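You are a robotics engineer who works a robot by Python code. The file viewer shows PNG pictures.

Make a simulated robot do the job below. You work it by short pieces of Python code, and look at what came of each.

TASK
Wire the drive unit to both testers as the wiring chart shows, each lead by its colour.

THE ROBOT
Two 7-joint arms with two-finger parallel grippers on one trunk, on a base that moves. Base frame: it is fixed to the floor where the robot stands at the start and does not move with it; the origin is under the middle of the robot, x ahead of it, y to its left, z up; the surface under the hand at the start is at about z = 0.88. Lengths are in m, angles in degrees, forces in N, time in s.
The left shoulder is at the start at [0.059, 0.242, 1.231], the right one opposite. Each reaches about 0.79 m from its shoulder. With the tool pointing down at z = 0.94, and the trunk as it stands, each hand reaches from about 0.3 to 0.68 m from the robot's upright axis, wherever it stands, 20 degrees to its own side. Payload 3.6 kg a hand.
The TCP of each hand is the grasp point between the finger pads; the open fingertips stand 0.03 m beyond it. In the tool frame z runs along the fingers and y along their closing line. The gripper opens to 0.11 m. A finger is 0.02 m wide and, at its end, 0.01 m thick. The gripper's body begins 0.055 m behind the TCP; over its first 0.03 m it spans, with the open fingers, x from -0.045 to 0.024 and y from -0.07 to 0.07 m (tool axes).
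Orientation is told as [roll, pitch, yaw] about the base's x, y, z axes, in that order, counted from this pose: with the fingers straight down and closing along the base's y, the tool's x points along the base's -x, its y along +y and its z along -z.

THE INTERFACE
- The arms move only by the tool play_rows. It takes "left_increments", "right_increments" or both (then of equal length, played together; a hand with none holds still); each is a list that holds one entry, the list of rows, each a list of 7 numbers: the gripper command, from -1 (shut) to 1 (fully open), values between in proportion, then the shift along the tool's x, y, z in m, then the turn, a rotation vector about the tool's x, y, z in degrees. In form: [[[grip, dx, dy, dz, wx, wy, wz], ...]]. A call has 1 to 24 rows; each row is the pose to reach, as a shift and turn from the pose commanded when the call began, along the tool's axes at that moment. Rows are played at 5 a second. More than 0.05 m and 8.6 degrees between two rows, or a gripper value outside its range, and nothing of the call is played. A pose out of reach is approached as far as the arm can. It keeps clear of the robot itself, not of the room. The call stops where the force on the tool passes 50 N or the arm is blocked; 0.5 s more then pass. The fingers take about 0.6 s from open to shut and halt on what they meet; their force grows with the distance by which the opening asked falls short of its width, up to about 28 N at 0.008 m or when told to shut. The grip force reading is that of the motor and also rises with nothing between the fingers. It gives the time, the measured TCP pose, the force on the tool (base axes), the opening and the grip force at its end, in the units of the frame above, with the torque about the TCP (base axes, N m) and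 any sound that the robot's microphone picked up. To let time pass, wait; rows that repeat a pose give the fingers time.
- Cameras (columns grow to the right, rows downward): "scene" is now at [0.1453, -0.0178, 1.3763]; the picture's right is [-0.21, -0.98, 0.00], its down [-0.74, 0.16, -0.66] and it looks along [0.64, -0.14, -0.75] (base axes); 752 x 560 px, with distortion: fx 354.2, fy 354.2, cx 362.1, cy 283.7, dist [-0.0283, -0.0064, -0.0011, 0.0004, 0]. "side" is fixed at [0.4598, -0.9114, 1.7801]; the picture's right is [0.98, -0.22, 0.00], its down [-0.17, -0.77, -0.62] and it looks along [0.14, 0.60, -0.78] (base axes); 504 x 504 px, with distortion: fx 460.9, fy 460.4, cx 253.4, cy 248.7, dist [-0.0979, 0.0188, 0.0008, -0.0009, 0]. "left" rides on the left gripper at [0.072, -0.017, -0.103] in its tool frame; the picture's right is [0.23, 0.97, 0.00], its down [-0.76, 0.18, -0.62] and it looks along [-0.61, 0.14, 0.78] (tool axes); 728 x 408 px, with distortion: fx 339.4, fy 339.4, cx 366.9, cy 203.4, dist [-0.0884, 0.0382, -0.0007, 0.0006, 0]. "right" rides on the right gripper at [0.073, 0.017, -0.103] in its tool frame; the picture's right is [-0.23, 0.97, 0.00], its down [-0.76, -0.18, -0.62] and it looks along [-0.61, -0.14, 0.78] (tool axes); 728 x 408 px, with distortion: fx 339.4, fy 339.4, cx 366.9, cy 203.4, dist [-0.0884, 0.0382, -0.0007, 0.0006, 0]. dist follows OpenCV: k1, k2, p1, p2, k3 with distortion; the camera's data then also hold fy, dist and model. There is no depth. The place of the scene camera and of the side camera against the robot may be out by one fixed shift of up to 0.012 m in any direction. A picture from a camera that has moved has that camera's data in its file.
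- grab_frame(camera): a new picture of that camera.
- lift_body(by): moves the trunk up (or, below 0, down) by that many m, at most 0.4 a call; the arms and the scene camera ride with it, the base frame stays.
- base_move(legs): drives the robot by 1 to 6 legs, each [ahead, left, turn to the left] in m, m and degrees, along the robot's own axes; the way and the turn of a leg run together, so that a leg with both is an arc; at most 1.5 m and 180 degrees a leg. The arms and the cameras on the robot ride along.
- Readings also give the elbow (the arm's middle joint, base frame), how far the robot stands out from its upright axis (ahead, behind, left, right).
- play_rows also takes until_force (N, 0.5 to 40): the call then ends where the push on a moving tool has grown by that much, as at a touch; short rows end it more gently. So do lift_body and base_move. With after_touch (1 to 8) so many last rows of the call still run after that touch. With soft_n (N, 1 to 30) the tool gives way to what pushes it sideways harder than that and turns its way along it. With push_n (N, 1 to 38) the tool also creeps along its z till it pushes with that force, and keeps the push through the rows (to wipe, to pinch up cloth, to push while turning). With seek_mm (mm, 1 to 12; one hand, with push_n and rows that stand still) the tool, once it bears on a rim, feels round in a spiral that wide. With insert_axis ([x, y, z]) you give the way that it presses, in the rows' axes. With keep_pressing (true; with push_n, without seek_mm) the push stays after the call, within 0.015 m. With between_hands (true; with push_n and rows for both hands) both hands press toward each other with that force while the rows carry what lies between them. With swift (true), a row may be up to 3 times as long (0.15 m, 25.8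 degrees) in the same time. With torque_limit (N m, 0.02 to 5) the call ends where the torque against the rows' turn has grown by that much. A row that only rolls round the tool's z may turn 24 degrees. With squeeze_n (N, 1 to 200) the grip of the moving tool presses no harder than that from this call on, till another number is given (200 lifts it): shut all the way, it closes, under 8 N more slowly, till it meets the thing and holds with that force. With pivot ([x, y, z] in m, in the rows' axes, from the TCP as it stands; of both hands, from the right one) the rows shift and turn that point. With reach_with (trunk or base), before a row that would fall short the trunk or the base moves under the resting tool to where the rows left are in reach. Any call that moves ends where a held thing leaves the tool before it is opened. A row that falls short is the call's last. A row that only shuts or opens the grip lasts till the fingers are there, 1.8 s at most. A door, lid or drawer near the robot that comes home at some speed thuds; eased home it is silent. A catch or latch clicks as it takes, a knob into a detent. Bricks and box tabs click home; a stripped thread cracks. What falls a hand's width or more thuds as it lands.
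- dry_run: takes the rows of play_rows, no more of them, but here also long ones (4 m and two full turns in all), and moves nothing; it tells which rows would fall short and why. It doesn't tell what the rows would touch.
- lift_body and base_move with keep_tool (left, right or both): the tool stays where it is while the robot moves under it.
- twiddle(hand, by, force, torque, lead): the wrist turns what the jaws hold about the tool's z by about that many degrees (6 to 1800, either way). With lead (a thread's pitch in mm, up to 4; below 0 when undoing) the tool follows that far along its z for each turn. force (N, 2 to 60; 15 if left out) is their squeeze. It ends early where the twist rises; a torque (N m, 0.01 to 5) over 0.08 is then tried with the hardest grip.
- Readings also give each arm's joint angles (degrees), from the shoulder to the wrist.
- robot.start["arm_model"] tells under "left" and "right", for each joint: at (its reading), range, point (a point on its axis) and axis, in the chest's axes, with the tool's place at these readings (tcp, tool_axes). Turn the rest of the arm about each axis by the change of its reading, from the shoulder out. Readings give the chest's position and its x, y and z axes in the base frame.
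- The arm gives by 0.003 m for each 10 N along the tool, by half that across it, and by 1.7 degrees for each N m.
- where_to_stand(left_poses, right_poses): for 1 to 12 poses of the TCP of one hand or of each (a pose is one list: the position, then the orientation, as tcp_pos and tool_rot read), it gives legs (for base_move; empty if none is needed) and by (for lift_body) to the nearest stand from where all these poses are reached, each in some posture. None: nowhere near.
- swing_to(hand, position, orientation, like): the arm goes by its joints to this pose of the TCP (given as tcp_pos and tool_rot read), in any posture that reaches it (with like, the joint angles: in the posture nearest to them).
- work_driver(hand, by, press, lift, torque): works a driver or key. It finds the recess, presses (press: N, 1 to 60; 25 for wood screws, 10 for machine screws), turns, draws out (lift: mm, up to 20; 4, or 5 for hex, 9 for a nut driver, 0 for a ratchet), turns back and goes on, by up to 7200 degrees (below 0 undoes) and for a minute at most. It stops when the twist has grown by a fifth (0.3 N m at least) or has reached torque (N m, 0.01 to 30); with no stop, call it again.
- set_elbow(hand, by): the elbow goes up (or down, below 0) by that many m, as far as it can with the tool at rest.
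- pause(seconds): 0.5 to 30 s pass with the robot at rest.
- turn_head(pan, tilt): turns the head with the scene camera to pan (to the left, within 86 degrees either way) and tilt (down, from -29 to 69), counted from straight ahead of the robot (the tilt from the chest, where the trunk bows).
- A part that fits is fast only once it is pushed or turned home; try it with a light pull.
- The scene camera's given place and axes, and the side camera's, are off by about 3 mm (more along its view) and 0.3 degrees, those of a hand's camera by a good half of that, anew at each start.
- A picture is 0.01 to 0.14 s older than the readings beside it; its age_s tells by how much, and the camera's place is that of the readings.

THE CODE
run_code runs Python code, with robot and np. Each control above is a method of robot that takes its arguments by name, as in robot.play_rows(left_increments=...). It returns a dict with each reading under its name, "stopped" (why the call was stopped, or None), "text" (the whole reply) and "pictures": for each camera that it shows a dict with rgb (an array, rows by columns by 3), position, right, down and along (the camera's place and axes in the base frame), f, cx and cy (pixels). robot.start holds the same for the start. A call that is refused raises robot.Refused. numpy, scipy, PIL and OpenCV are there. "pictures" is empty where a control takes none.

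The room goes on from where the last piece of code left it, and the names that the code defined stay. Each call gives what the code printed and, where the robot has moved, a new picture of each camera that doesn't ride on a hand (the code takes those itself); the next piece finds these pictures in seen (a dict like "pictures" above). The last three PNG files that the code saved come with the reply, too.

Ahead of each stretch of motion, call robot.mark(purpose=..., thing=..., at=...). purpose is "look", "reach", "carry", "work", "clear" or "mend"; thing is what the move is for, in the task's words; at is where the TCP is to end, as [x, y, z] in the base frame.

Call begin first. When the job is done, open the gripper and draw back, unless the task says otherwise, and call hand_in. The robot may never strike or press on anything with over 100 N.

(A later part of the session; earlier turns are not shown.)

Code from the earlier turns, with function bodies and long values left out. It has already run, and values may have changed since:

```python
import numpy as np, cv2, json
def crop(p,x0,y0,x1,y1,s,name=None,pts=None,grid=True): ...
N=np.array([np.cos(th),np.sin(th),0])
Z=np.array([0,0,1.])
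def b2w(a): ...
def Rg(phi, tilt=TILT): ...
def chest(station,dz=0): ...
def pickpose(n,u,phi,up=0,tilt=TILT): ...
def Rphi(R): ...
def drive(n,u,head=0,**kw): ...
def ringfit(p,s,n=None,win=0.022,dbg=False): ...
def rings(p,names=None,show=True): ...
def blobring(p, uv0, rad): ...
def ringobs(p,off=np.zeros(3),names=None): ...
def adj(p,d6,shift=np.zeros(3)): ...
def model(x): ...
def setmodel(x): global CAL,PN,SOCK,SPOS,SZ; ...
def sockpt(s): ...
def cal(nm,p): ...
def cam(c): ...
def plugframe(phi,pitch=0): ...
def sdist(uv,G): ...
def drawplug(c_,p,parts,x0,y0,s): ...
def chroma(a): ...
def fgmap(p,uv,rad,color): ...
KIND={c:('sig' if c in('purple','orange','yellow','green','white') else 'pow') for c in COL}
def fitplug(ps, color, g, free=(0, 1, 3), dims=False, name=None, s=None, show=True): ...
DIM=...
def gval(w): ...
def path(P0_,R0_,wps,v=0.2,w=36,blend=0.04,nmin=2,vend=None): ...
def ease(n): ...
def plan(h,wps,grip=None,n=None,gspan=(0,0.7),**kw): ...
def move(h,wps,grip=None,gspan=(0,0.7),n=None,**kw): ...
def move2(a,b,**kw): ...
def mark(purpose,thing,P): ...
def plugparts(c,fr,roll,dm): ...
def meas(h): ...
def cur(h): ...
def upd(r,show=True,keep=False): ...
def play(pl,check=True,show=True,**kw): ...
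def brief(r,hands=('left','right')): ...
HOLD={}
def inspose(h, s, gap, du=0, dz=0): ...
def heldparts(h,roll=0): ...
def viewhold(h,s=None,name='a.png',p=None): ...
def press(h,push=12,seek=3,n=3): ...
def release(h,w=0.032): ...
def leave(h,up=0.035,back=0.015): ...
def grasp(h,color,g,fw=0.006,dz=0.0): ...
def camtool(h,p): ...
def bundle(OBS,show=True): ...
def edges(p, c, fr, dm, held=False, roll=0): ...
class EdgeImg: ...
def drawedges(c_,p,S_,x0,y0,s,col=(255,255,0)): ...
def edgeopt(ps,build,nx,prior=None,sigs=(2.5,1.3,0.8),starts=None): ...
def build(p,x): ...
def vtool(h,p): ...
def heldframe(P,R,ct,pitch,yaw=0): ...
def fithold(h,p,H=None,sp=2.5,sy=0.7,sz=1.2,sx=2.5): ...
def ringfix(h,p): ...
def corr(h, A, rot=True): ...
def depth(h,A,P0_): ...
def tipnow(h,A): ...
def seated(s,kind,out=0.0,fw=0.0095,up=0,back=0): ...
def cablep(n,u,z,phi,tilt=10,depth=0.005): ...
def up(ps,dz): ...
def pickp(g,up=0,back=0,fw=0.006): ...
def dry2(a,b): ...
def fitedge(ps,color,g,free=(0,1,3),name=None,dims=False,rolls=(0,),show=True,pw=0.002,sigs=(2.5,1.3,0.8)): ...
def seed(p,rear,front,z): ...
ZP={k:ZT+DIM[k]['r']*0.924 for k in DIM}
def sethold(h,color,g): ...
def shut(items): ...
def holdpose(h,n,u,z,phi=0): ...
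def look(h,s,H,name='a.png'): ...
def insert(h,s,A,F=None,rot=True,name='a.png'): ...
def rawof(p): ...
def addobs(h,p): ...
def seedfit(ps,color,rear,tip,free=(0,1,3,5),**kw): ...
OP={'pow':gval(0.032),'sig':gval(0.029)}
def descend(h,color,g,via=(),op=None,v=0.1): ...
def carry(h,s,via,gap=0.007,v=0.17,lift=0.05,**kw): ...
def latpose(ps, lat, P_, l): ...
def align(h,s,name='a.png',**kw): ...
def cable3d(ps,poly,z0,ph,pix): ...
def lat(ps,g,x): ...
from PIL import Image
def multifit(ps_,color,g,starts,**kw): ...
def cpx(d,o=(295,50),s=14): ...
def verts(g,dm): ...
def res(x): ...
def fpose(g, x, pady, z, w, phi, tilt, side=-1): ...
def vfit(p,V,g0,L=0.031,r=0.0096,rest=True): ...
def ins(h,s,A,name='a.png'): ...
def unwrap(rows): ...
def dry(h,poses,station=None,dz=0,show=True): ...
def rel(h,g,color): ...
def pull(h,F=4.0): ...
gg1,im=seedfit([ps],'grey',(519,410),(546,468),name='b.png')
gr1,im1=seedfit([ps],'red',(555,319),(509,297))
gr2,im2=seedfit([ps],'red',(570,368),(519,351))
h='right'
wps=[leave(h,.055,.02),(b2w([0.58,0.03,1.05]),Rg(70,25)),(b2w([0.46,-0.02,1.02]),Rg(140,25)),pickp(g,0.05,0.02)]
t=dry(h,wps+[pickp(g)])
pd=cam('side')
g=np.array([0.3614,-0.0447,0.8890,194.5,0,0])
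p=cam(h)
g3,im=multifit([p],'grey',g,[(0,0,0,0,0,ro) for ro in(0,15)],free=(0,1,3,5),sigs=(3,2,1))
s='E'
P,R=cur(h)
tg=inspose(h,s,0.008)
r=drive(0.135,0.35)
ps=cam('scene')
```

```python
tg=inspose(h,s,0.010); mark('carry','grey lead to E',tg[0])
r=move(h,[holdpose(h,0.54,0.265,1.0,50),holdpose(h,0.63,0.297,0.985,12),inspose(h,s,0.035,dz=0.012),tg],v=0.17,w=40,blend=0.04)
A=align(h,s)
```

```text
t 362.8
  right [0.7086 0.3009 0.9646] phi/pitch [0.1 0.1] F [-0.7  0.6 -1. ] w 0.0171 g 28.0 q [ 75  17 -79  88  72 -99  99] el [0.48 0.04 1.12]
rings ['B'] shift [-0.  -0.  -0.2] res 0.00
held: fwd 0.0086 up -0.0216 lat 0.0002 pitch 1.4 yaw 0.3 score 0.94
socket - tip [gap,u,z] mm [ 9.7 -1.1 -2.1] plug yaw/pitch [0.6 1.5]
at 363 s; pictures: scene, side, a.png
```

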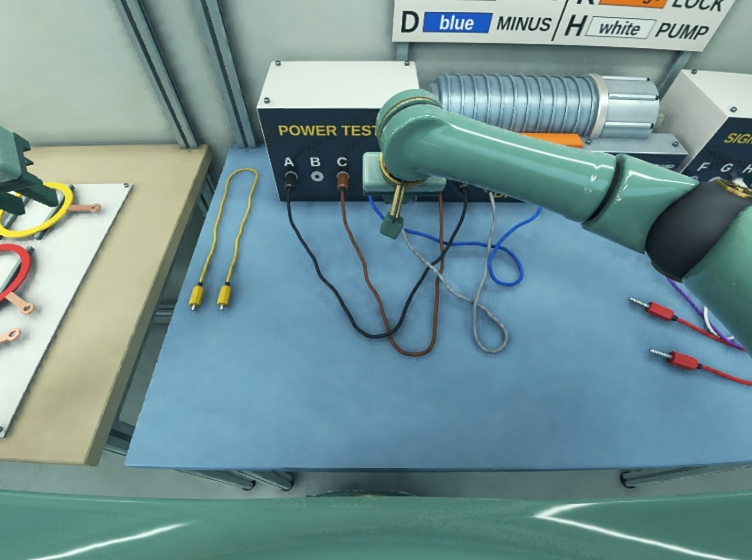

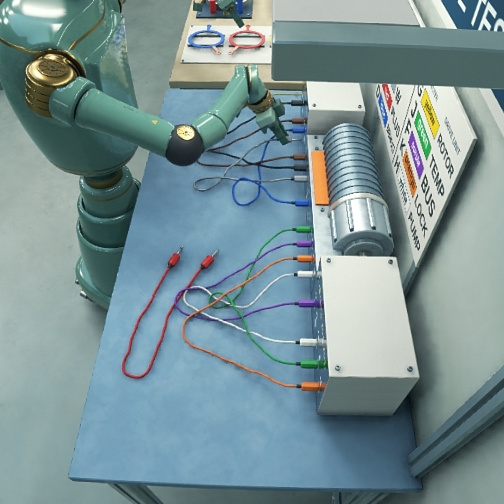

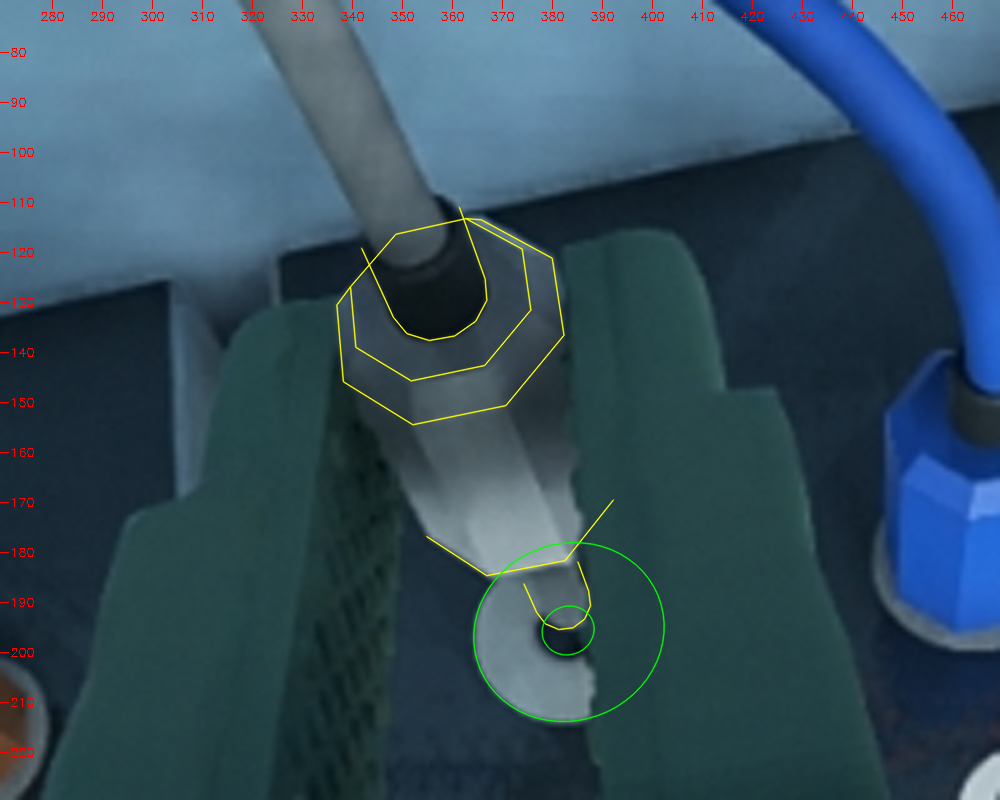

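```python
A['e']=A['e']+np.array([0,-0.0001,0.0002])
ok=ins(h,s,A); print(ok)
ps=cam('scene')
gr1n,im1=fitedge([ps],'red',gr1,free=(0,1,3),sigs=(3,2,1)); gr2n,im2=fitedge([ps],'red',gr2,free=(0,1,3),sigs=(3,2,1)); Image.fromarray(np.hstack([im1,im2])).save('b.png')
```

```text
t 367.3
  right [0.7447 0.3021 0.9647] phi/pitch [ 0.2 -0.8] F [-8.3 -2.3  2.9] w 0.0171 g 28.0 q [ 76  13 -77  76  72 -94  90] el [0.49 0.07 1.13]
  > heard: snap
  > stopped in row 19 (right hand): the force on the tool changed by as much as was asked; the commanded pose now lies on the row's line, as far along as the tool got
depth 26.0 mm
pull: moved 1.3 mm F [4.5 1.5 1. ] []
no rings
OK
True
red edge [ 0.5321 -0.1035  0.8888 65.0631  0.     -0.4692] score 1.19 
red edge [ 0.4519 -0.102   0.8888 67.3028  0.      1.2758] score 1.25
at 368 s; pictures: scene, side, a.png, b.png
```

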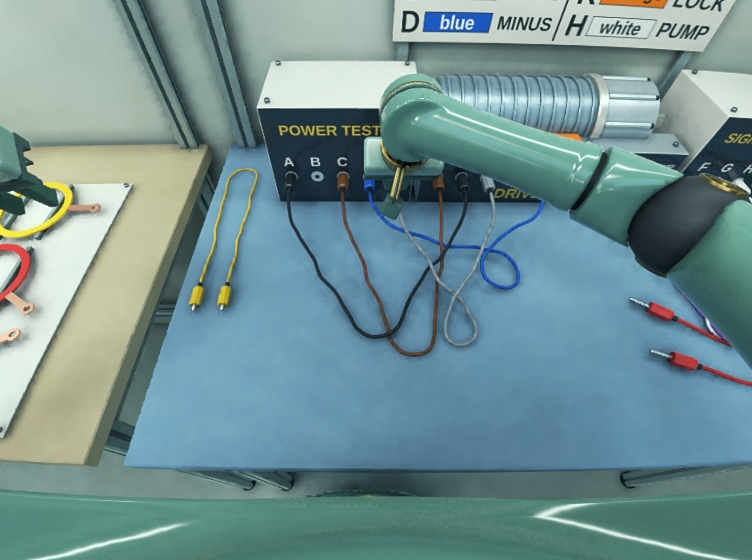

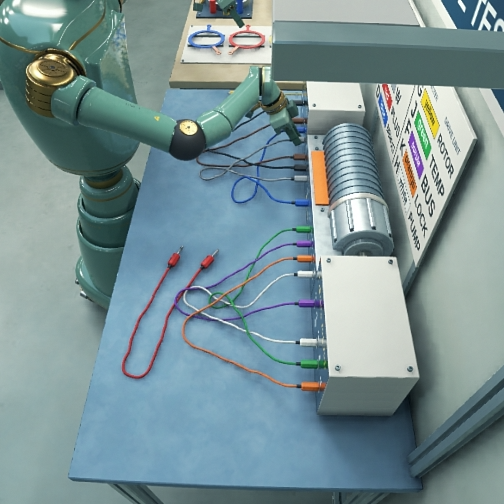

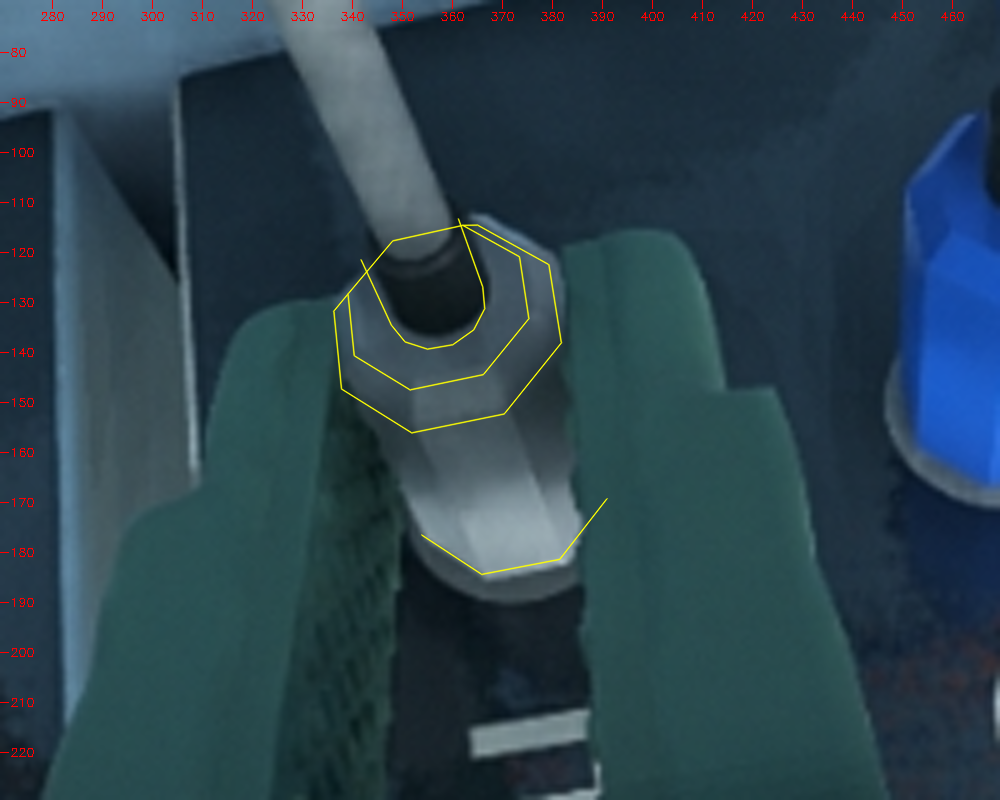

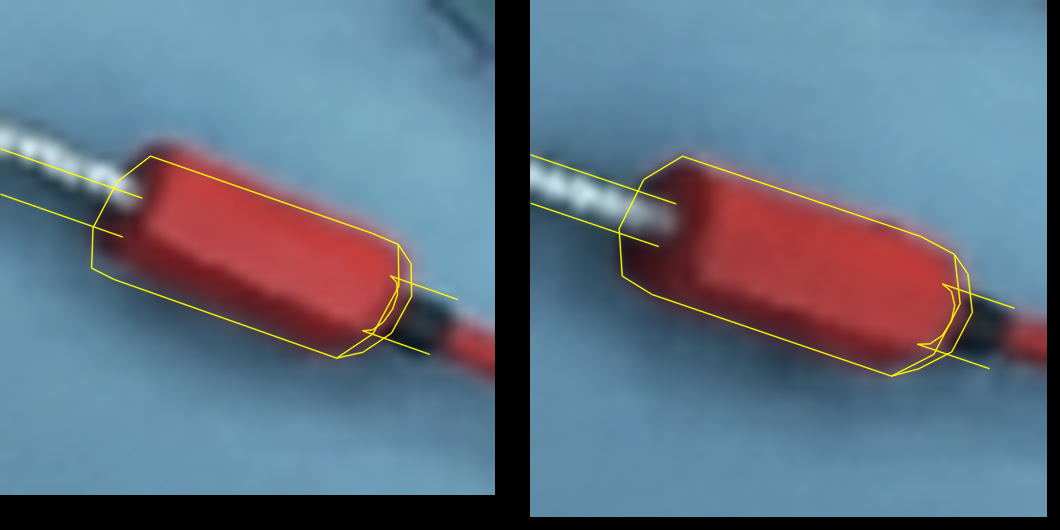

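```python
g=gr1.copy(); g[5]=0; h='right'
wps=[leave(h,.055,.02),(b2w([0.62,0.10,1.05]),Rg(28)),pickp(g,0.05,0.02)]
t=dry(h,wps+[pickp(g)])
if 'every' in t:
    mark('clear','grey lead',wps[0][0]); release(h,0.028); HOLD.pop(h,None)
    mark('reach','red lead',pickp(g)[0])
    r=move(h,[wps[0],wps[1],pickp(g,0.085,-0.01),wps[2]],v=0.22,w=41,grip=OP['pow'])
    p=cam(h); ps=cam('scene')
    g,im=multifit([p],'red',g,[(0,0,dz,0,pt,ro) for dz,pt in((0,0),) for ro in(0,20,-20)],free=(0,1,3,4,5),sigs=(4,2,1),dims=True); Image.fromarray(im).save('a.png'); crop(p,0,0,728,408,2,'b.png');
```

```text
every row is in reach
t 372.8
  right [ 0.5107 -0.1317  0.9645] phi/pitch [58.3 -0.1] F [0.2 0.4 0.3] w 0.0319 g 0.2 q [ 51  97 -68 100 138 -61 -54] el [ 0.2  -0.2   1.24]
red edge [ 0.5324 -0.1035  0.8888 58.0695  0.6145 -0.0601] score 1.16 {'L': np.float64(0.0318), 'r': np.float64(0.0096), 'Lp': np.float64(0.0307)}
red edge [ 0.5324 -0.1035  0.8888 58.0576  0.5553 44.7747] score 1.16 {'L': np.float64(0.0318), 'r': np.float64(0.0096), 'Lp': np.float64(0.0308)}
red edge [ 0.5324 -0.1035  0.8888 58.0387  0.5618  0.0036] score 1.16 {'L': np.float64(0.0318), 'r': np.float64(0.0096), 'Lp': np.float64(0.0307)}
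at 373 s; pictures: scene, side, a.png, b.png
```

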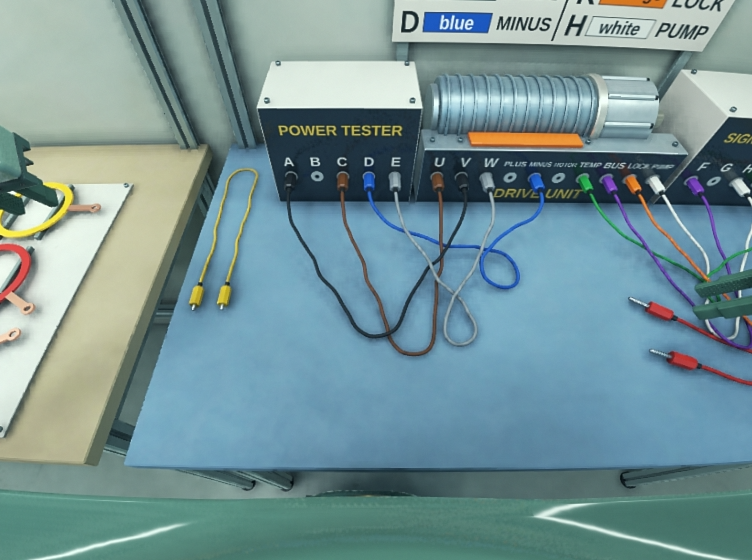

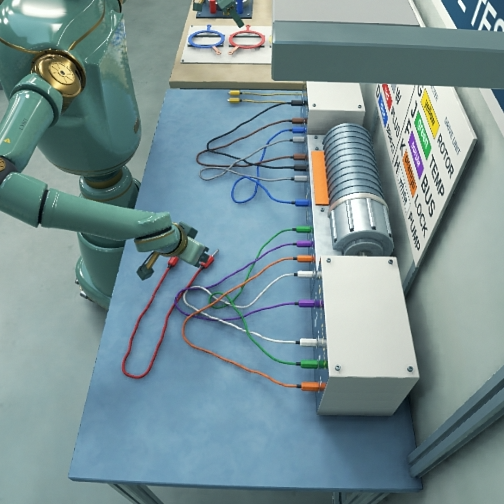

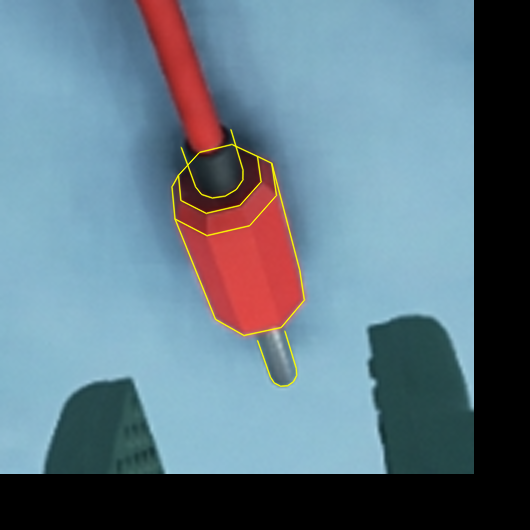

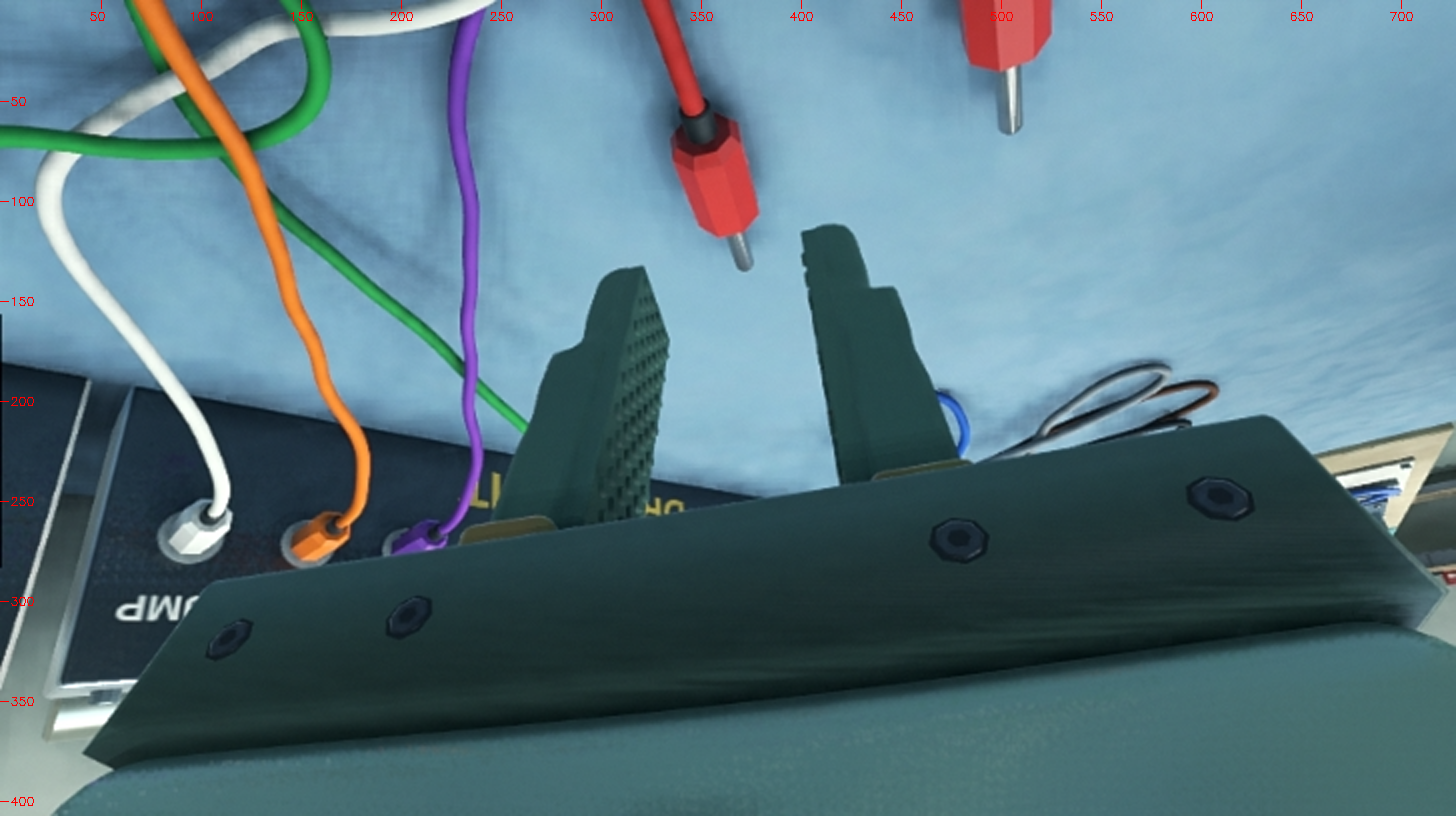

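```python
DIM['red']=dict(DIM['pow']); DIM['red'].update(L=0.0318,Lp=0.0307); KIND['red']='red'; ZP['red']=ZP['pow']; OP['red']=OP['pow']
g=np.array([0.5324,-0.1035,0.8888,58,0,0])
descend(h,'red',g)
p=cam(h); g3,im=multifit([p],'red',g,[(0,0,0,0,0,0)],free=(0,1,3,5),sigs=(3,2,1)); rel(h,g3,'red')
shut([(h,'red',g3)])
s='PLUS'; P,R=cur(h); tg=inspose(h,s,0.008); mark('carry','red lead to PLUS',tg[0])
r=move(h,[(P+Z*0.02-N*0.012,R),holdpose(h,0.505,-0.04,0.94,65),holdpose(h,0.545,0.04,0.99,48),holdpose(h,0.62,0.075,1.0,22)],v=0.17,w=41,blend=0.04)
ps=cam('scene'); pd=cam('side'); crop(pd,100,140,340,400,4.5,'a.png'); crop(ps,400,160,752,480,3.5,'b.png');
```

```text
red edge [ 0.5325 -0.1032  0.8888 57.9709  0.     -1.75  ] score 1.02
corner x,y,z mm [-4.4 -1.2  0.1] front clearance 3.0 dphi -0.0 dpitch -0.1
t 376.0
  right [ 0.5276 -0.113   0.9112] phi/pitch [57.9 -0.1] F [-0.6 -0.7 -0.9] w 0.0168 g 28.0 q [ 48  90 -70  97 132 -54 -54] el [ 0.22 -0.21  1.21]
right hold fwd/up 0.011 -0.0224
t 378.7
  right [0.6099 0.0715 1.0219] phi/pitch [22.1  0.2] F [-0.8 -0.7  0. ] w 0.0168 g 27.7 q [ 65  68 -62 123  87 -81  55] el [ 0.32 -0.17  1.17]
at 379 s; pictures: scene, side, a.png, b.png
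```

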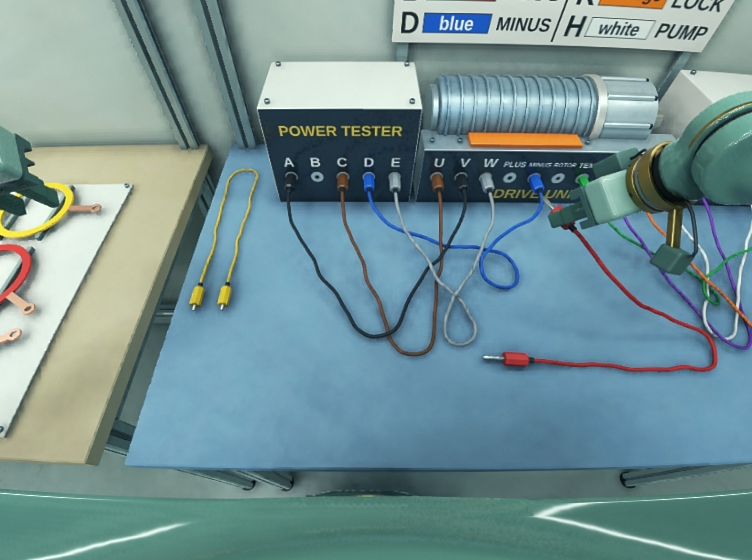

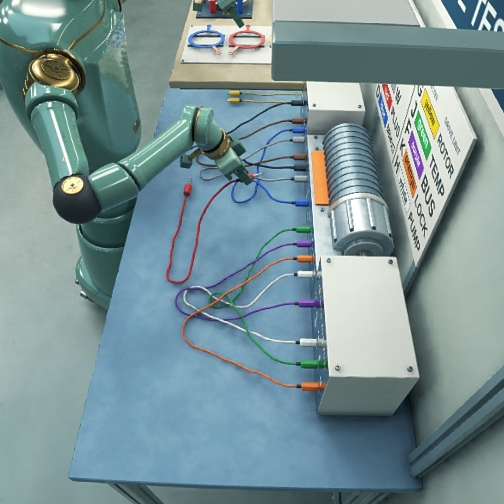

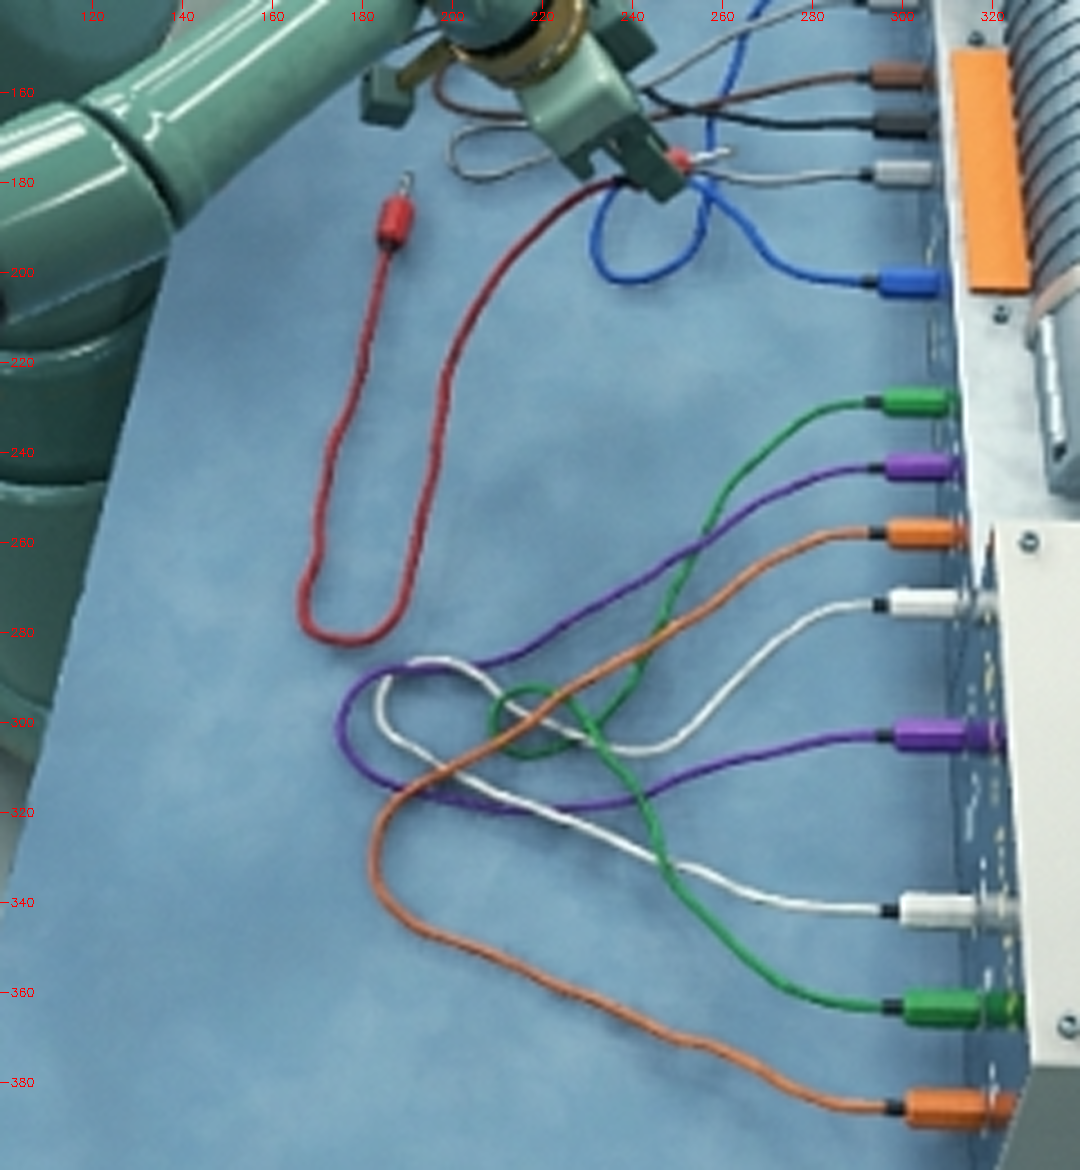

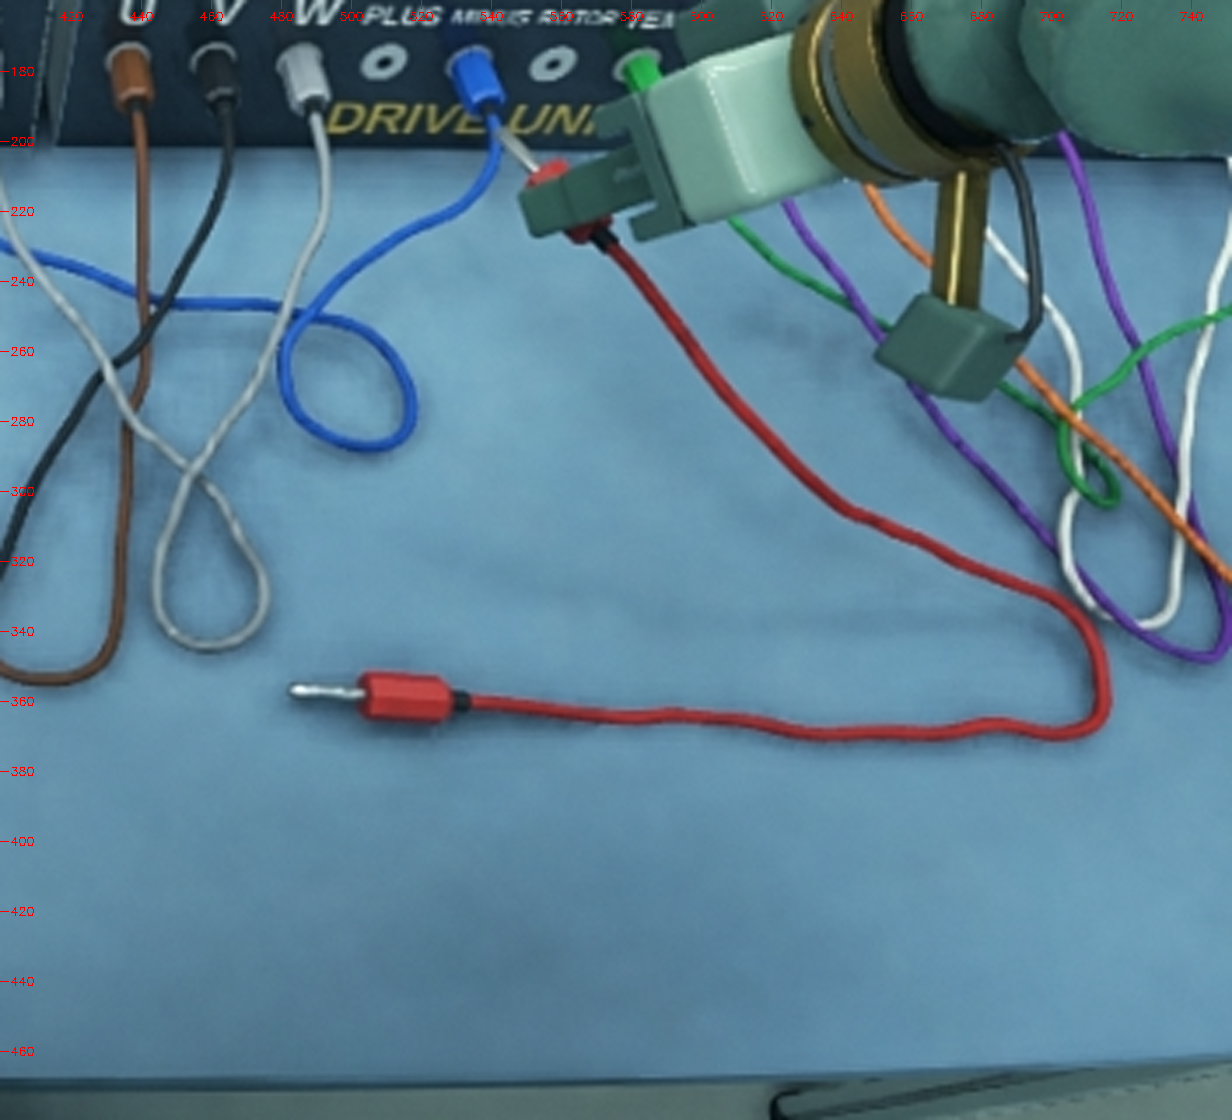

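```python
r=move(h,[inspose(h,s,0.035,dz=0.014),tg],v=0.15,w=40,blend=0.03)
A=align(h,s)
```

```text
t 380.3
  right [0.7115 0.0964 0.9622] phi/pitch [ 0.1 -0.1] F [ 1.3  0.6 -0.8] w 0.0168 g 28.1 q [ 66  46 -67  99  73 -87  76] el [ 0.4  -0.1   1.12]
rings ['ROTOR'] shift [ 0.   0.4 -0.5] res 0.02
held: fwd 0.0062 up -0.0217 lat 0.0001 pitch 1.1 yaw 0.2 score 0.92
socket - tip [gap,u,z] mm [ 8.2 -1.6  0.5] plug yaw/pitch [0.4 1.1]
at 380 s; pictures: scene, side, a.png
```

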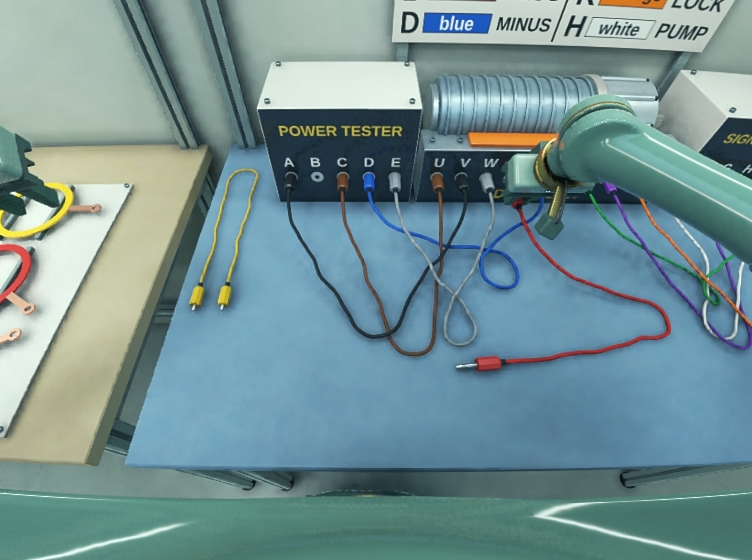

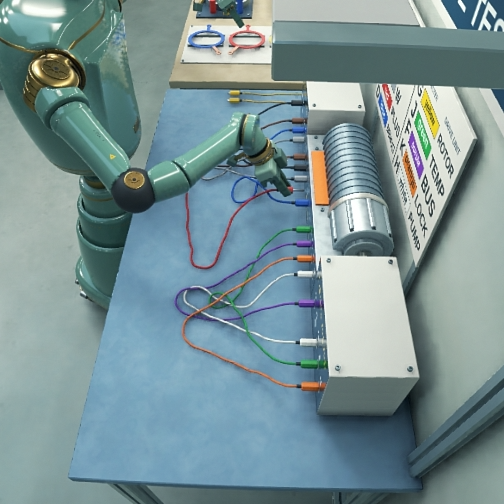

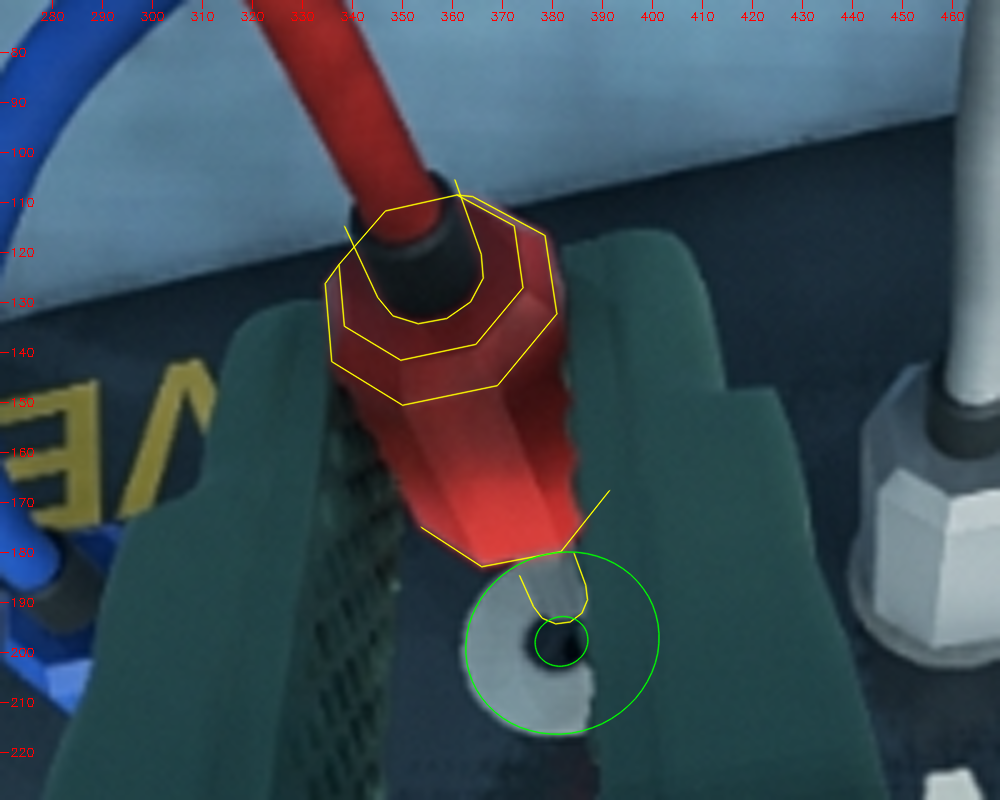

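```python
A['e']=A['e']+np.array([0,-0.0002,0.0002])
ok=ins(h,s,A); print(ok)
ps=cam('scene'); crop(ps,400,280,600,420,6,'b.png');
```

```text
t 384.8
  right [0.7484 0.0938 0.9647] phi/pitch [ 0.4 -1.2] F [-10.2  -0.    0.1] w 0.0168 g 27.8 q [ 68  41 -66  87  75 -86  68] el [ 0.42 -0.07  1.12]
  > heard: snap
  > stopped in row 20 (right hand): the force on the tool changed by as much as was asked; the commanded pose now lies on the row's line, as far along as the tool got
depth 28.3 mm
pull: moved 0.5 mm F [ 6.2  2.1 -1.2] []
rings ['ROTOR'] shift [ 0.4  0.7 -0.1] res 0.02
OK
True
at 386 s; pictures: scene, side, a.png, b.png
```

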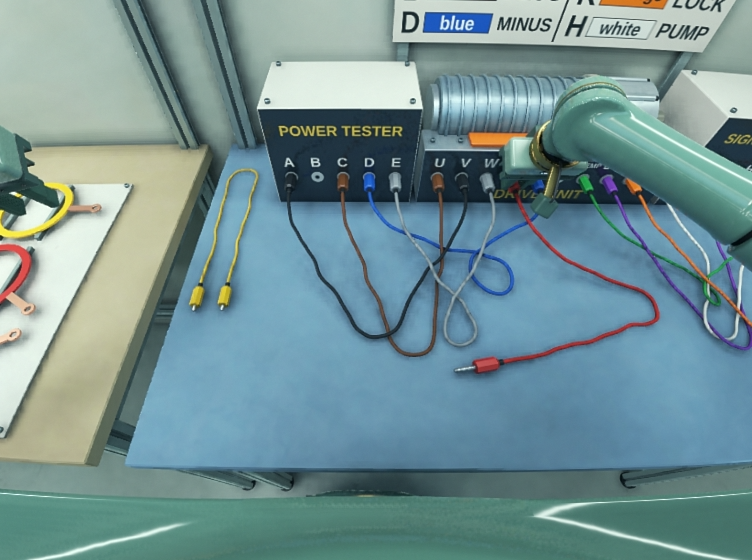

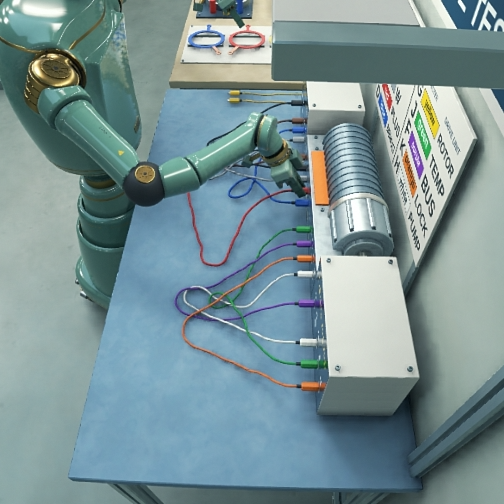

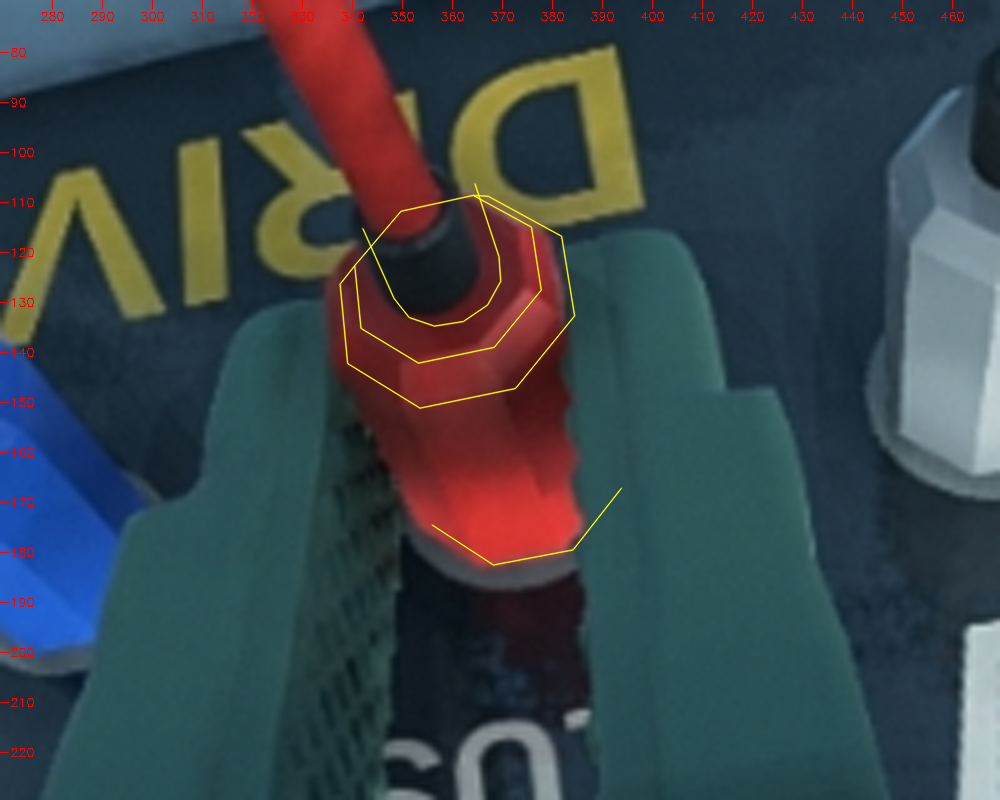

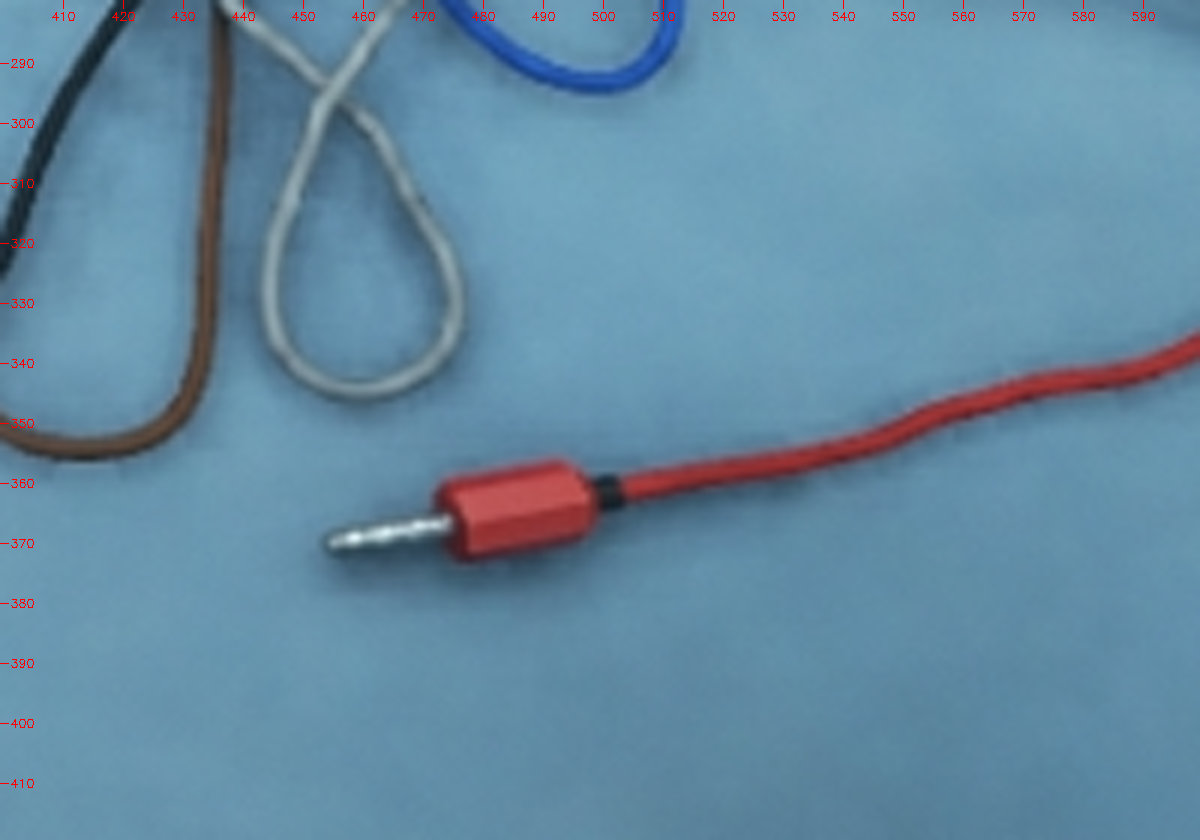

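```python
g,im=seedfit([ps],'red',(503,361),(453,370)); g[5]=0; h='right'
wps=[leave(h,.055,.02),(b2w([0.55,0.12,1.04]),Rg(55)),pickp(g,0.05,0.02)]
t=dry(h,wps+[pickp(g)])
if 'every' in t:
    mark('clear','red lead',wps[0][0]); release(h,0.028); HOLD.pop(h,None)
    mark('reach','red lead',pickp(g)[0])
    r=move(h,wps,v=0.22,w=41,grip=gval(0.029))
    p=cam(h); ps=cam('scene')
    g,im=multifit([p],'red',g,[(0,0,dz,0,pt,ro) for dz,pt in((0,0),) for ro in(0,20,-20)],free=(0,1,3,4,5),sigs=(4,2,1)); Image.fromarray(im).save('a.png'); crop(p,0,0,728,408,2,'b.png');
```

```text
seed [  0.4493   0.1858   0.8888 100.3518   0.       0.    ]
red edge [ 0.4493  0.1838  0.8888 98.9588  0.     -5.8815] score 1.11 
every row is in reach
t 390.8
  right [0.4519 0.1525 0.9624] phi/pitch [98.3 -0.1] F [ 0.5 -1.1  0.8] w 0.0278 g 0.1 q [ 50  70 -61 132 112 -78 -22] el [ 0.29 -0.18  1.15]
red edge [  0.4471   0.1865   0.8888 100.7855   0.819   -2.998 ] score 1.08
red edge [  0.4471   0.1865   0.8888 100.7645   0.7616  40.6349] score 1.08
red edge [  0.4471   0.1865   0.8888 100.7761   0.7758  -4.4074] score 1.08
at 391 s; pictures: scene, side, a.png, b.png
```

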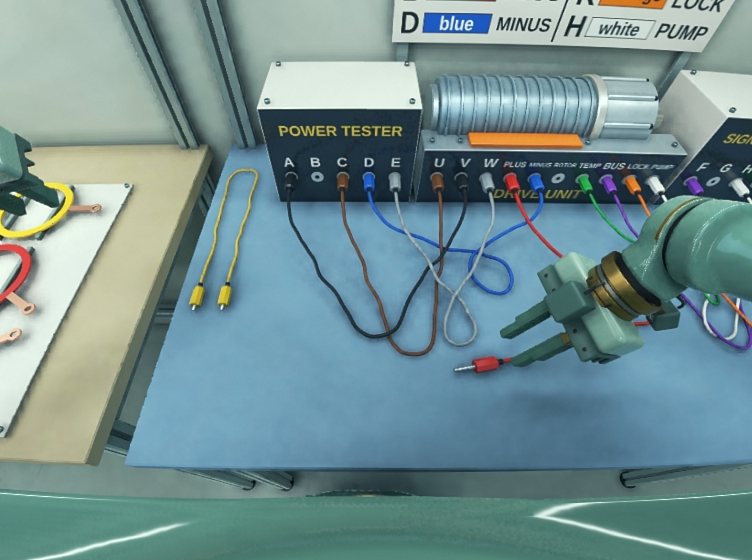

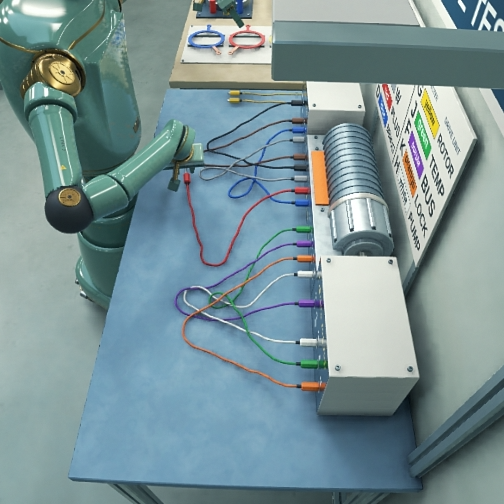

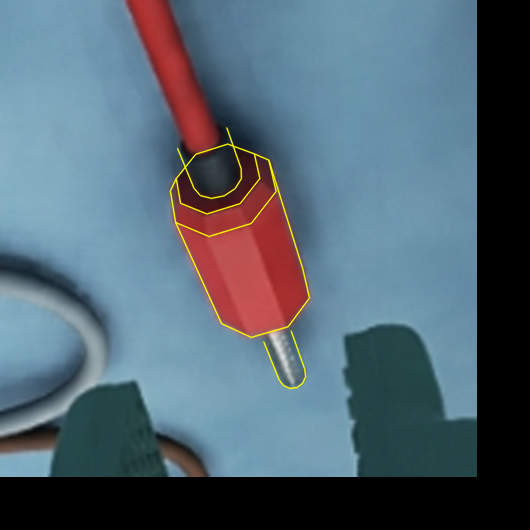

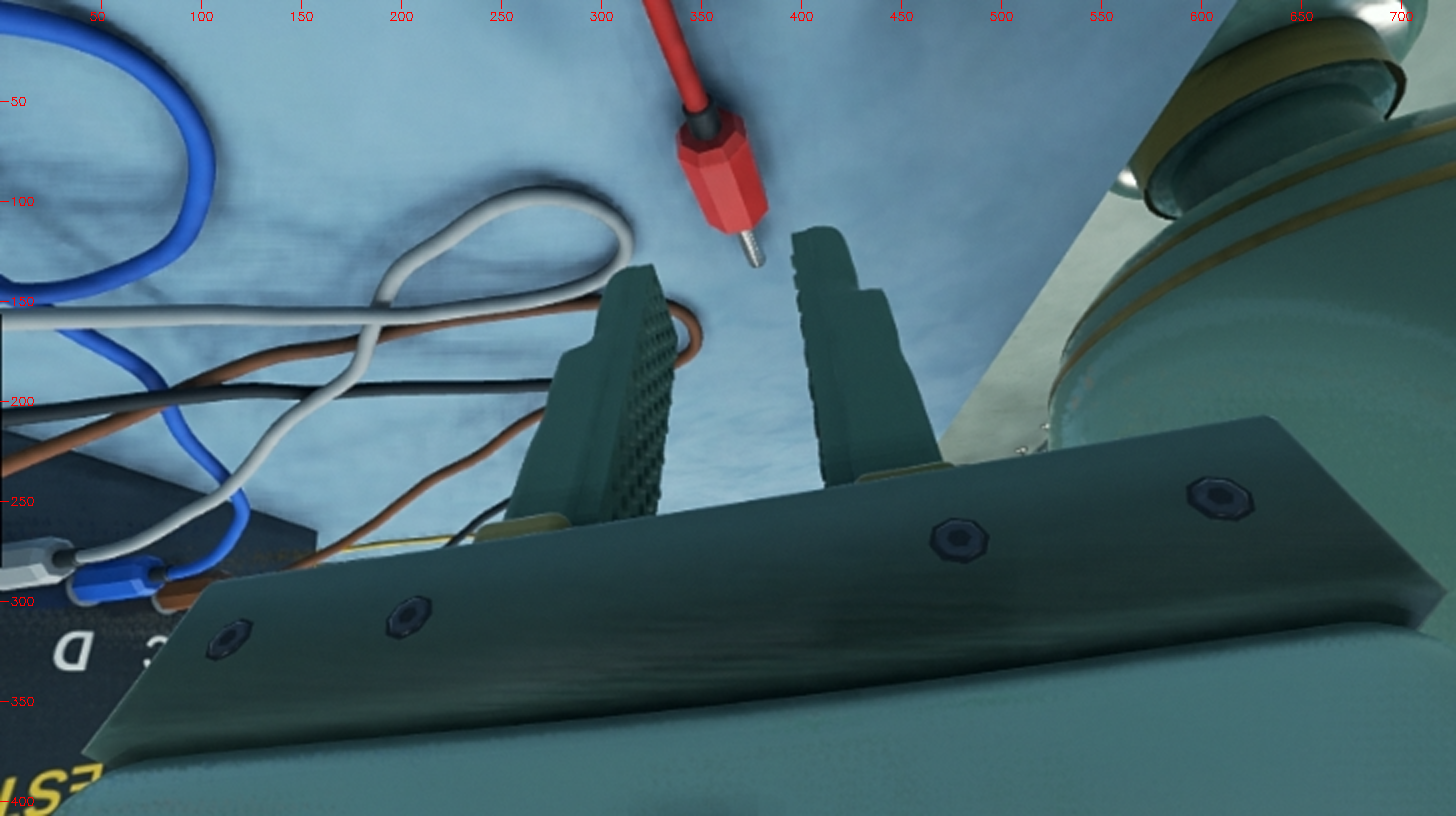

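```python
g=np.array([0.4471,0.1865,0.8888,100.7,0,0])
r=move(h,[pickp(g,0.025,0.006,fw=0.007),pickp(g,0.005,fw=0.007)],v=0.1,blend=0.015,show=False)
r=move(h,[pickp(g,0.0003,fw=0.007)],n=2,until_force=5,show=False)
p=cam(h); g3,im=multifit([p],'red',g,[(0,0,0,0,0,0)],free=(0,1,3,5),sigs=(3,2,1)); rel(h,g3,'red')
shut([(h,'red',g3)])
s='B'
carry(h,s,[(0.47,0.26,1.0,78),(0.55,0.385,1.02,42),(0.635,0.43,0.995,10)],gap=0.008,w=40)
A=align(h,s)
```

```text
red edge [  0.4478   0.1863   0.8888 100.6273   0.      -1.9232] score 1.00
corner x,y,z mm [-7.8  2.6  1.9] front clearance 6.3 dphi 0.2 dpitch 0.0
t 394.0
  right [0.4477 0.172  0.9132] phi/pitch [100.8   0. ] F [-0.1  0.9  0.4] w 0.0171 g 28.7 q [ 45  64 -64 129 102 -76 -24] el [ 0.3  -0.16  1.11]
right hold fwd/up 0.014 -0.0244
t 398.2
  right [0.7077 0.4407 0.9672] phi/pitch [0.1 0.1] F [ 1.5 -0.  -0.7] w 0.0172 g 27.7 q [ 79  -8 -83  62  71 -96 101] el [0.48 0.18 1.14]
no rings
held: fwd 0.0076 up -0.0243 lat -0.0001 pitch 0.9 yaw 0.2 score 0.90
socket - tip [gap,u,z] mm [10.4 -0.5 -1.1] plug yaw/pitch [0.2 1.1]
at 398 s; pictures: scene, side, a.png
```

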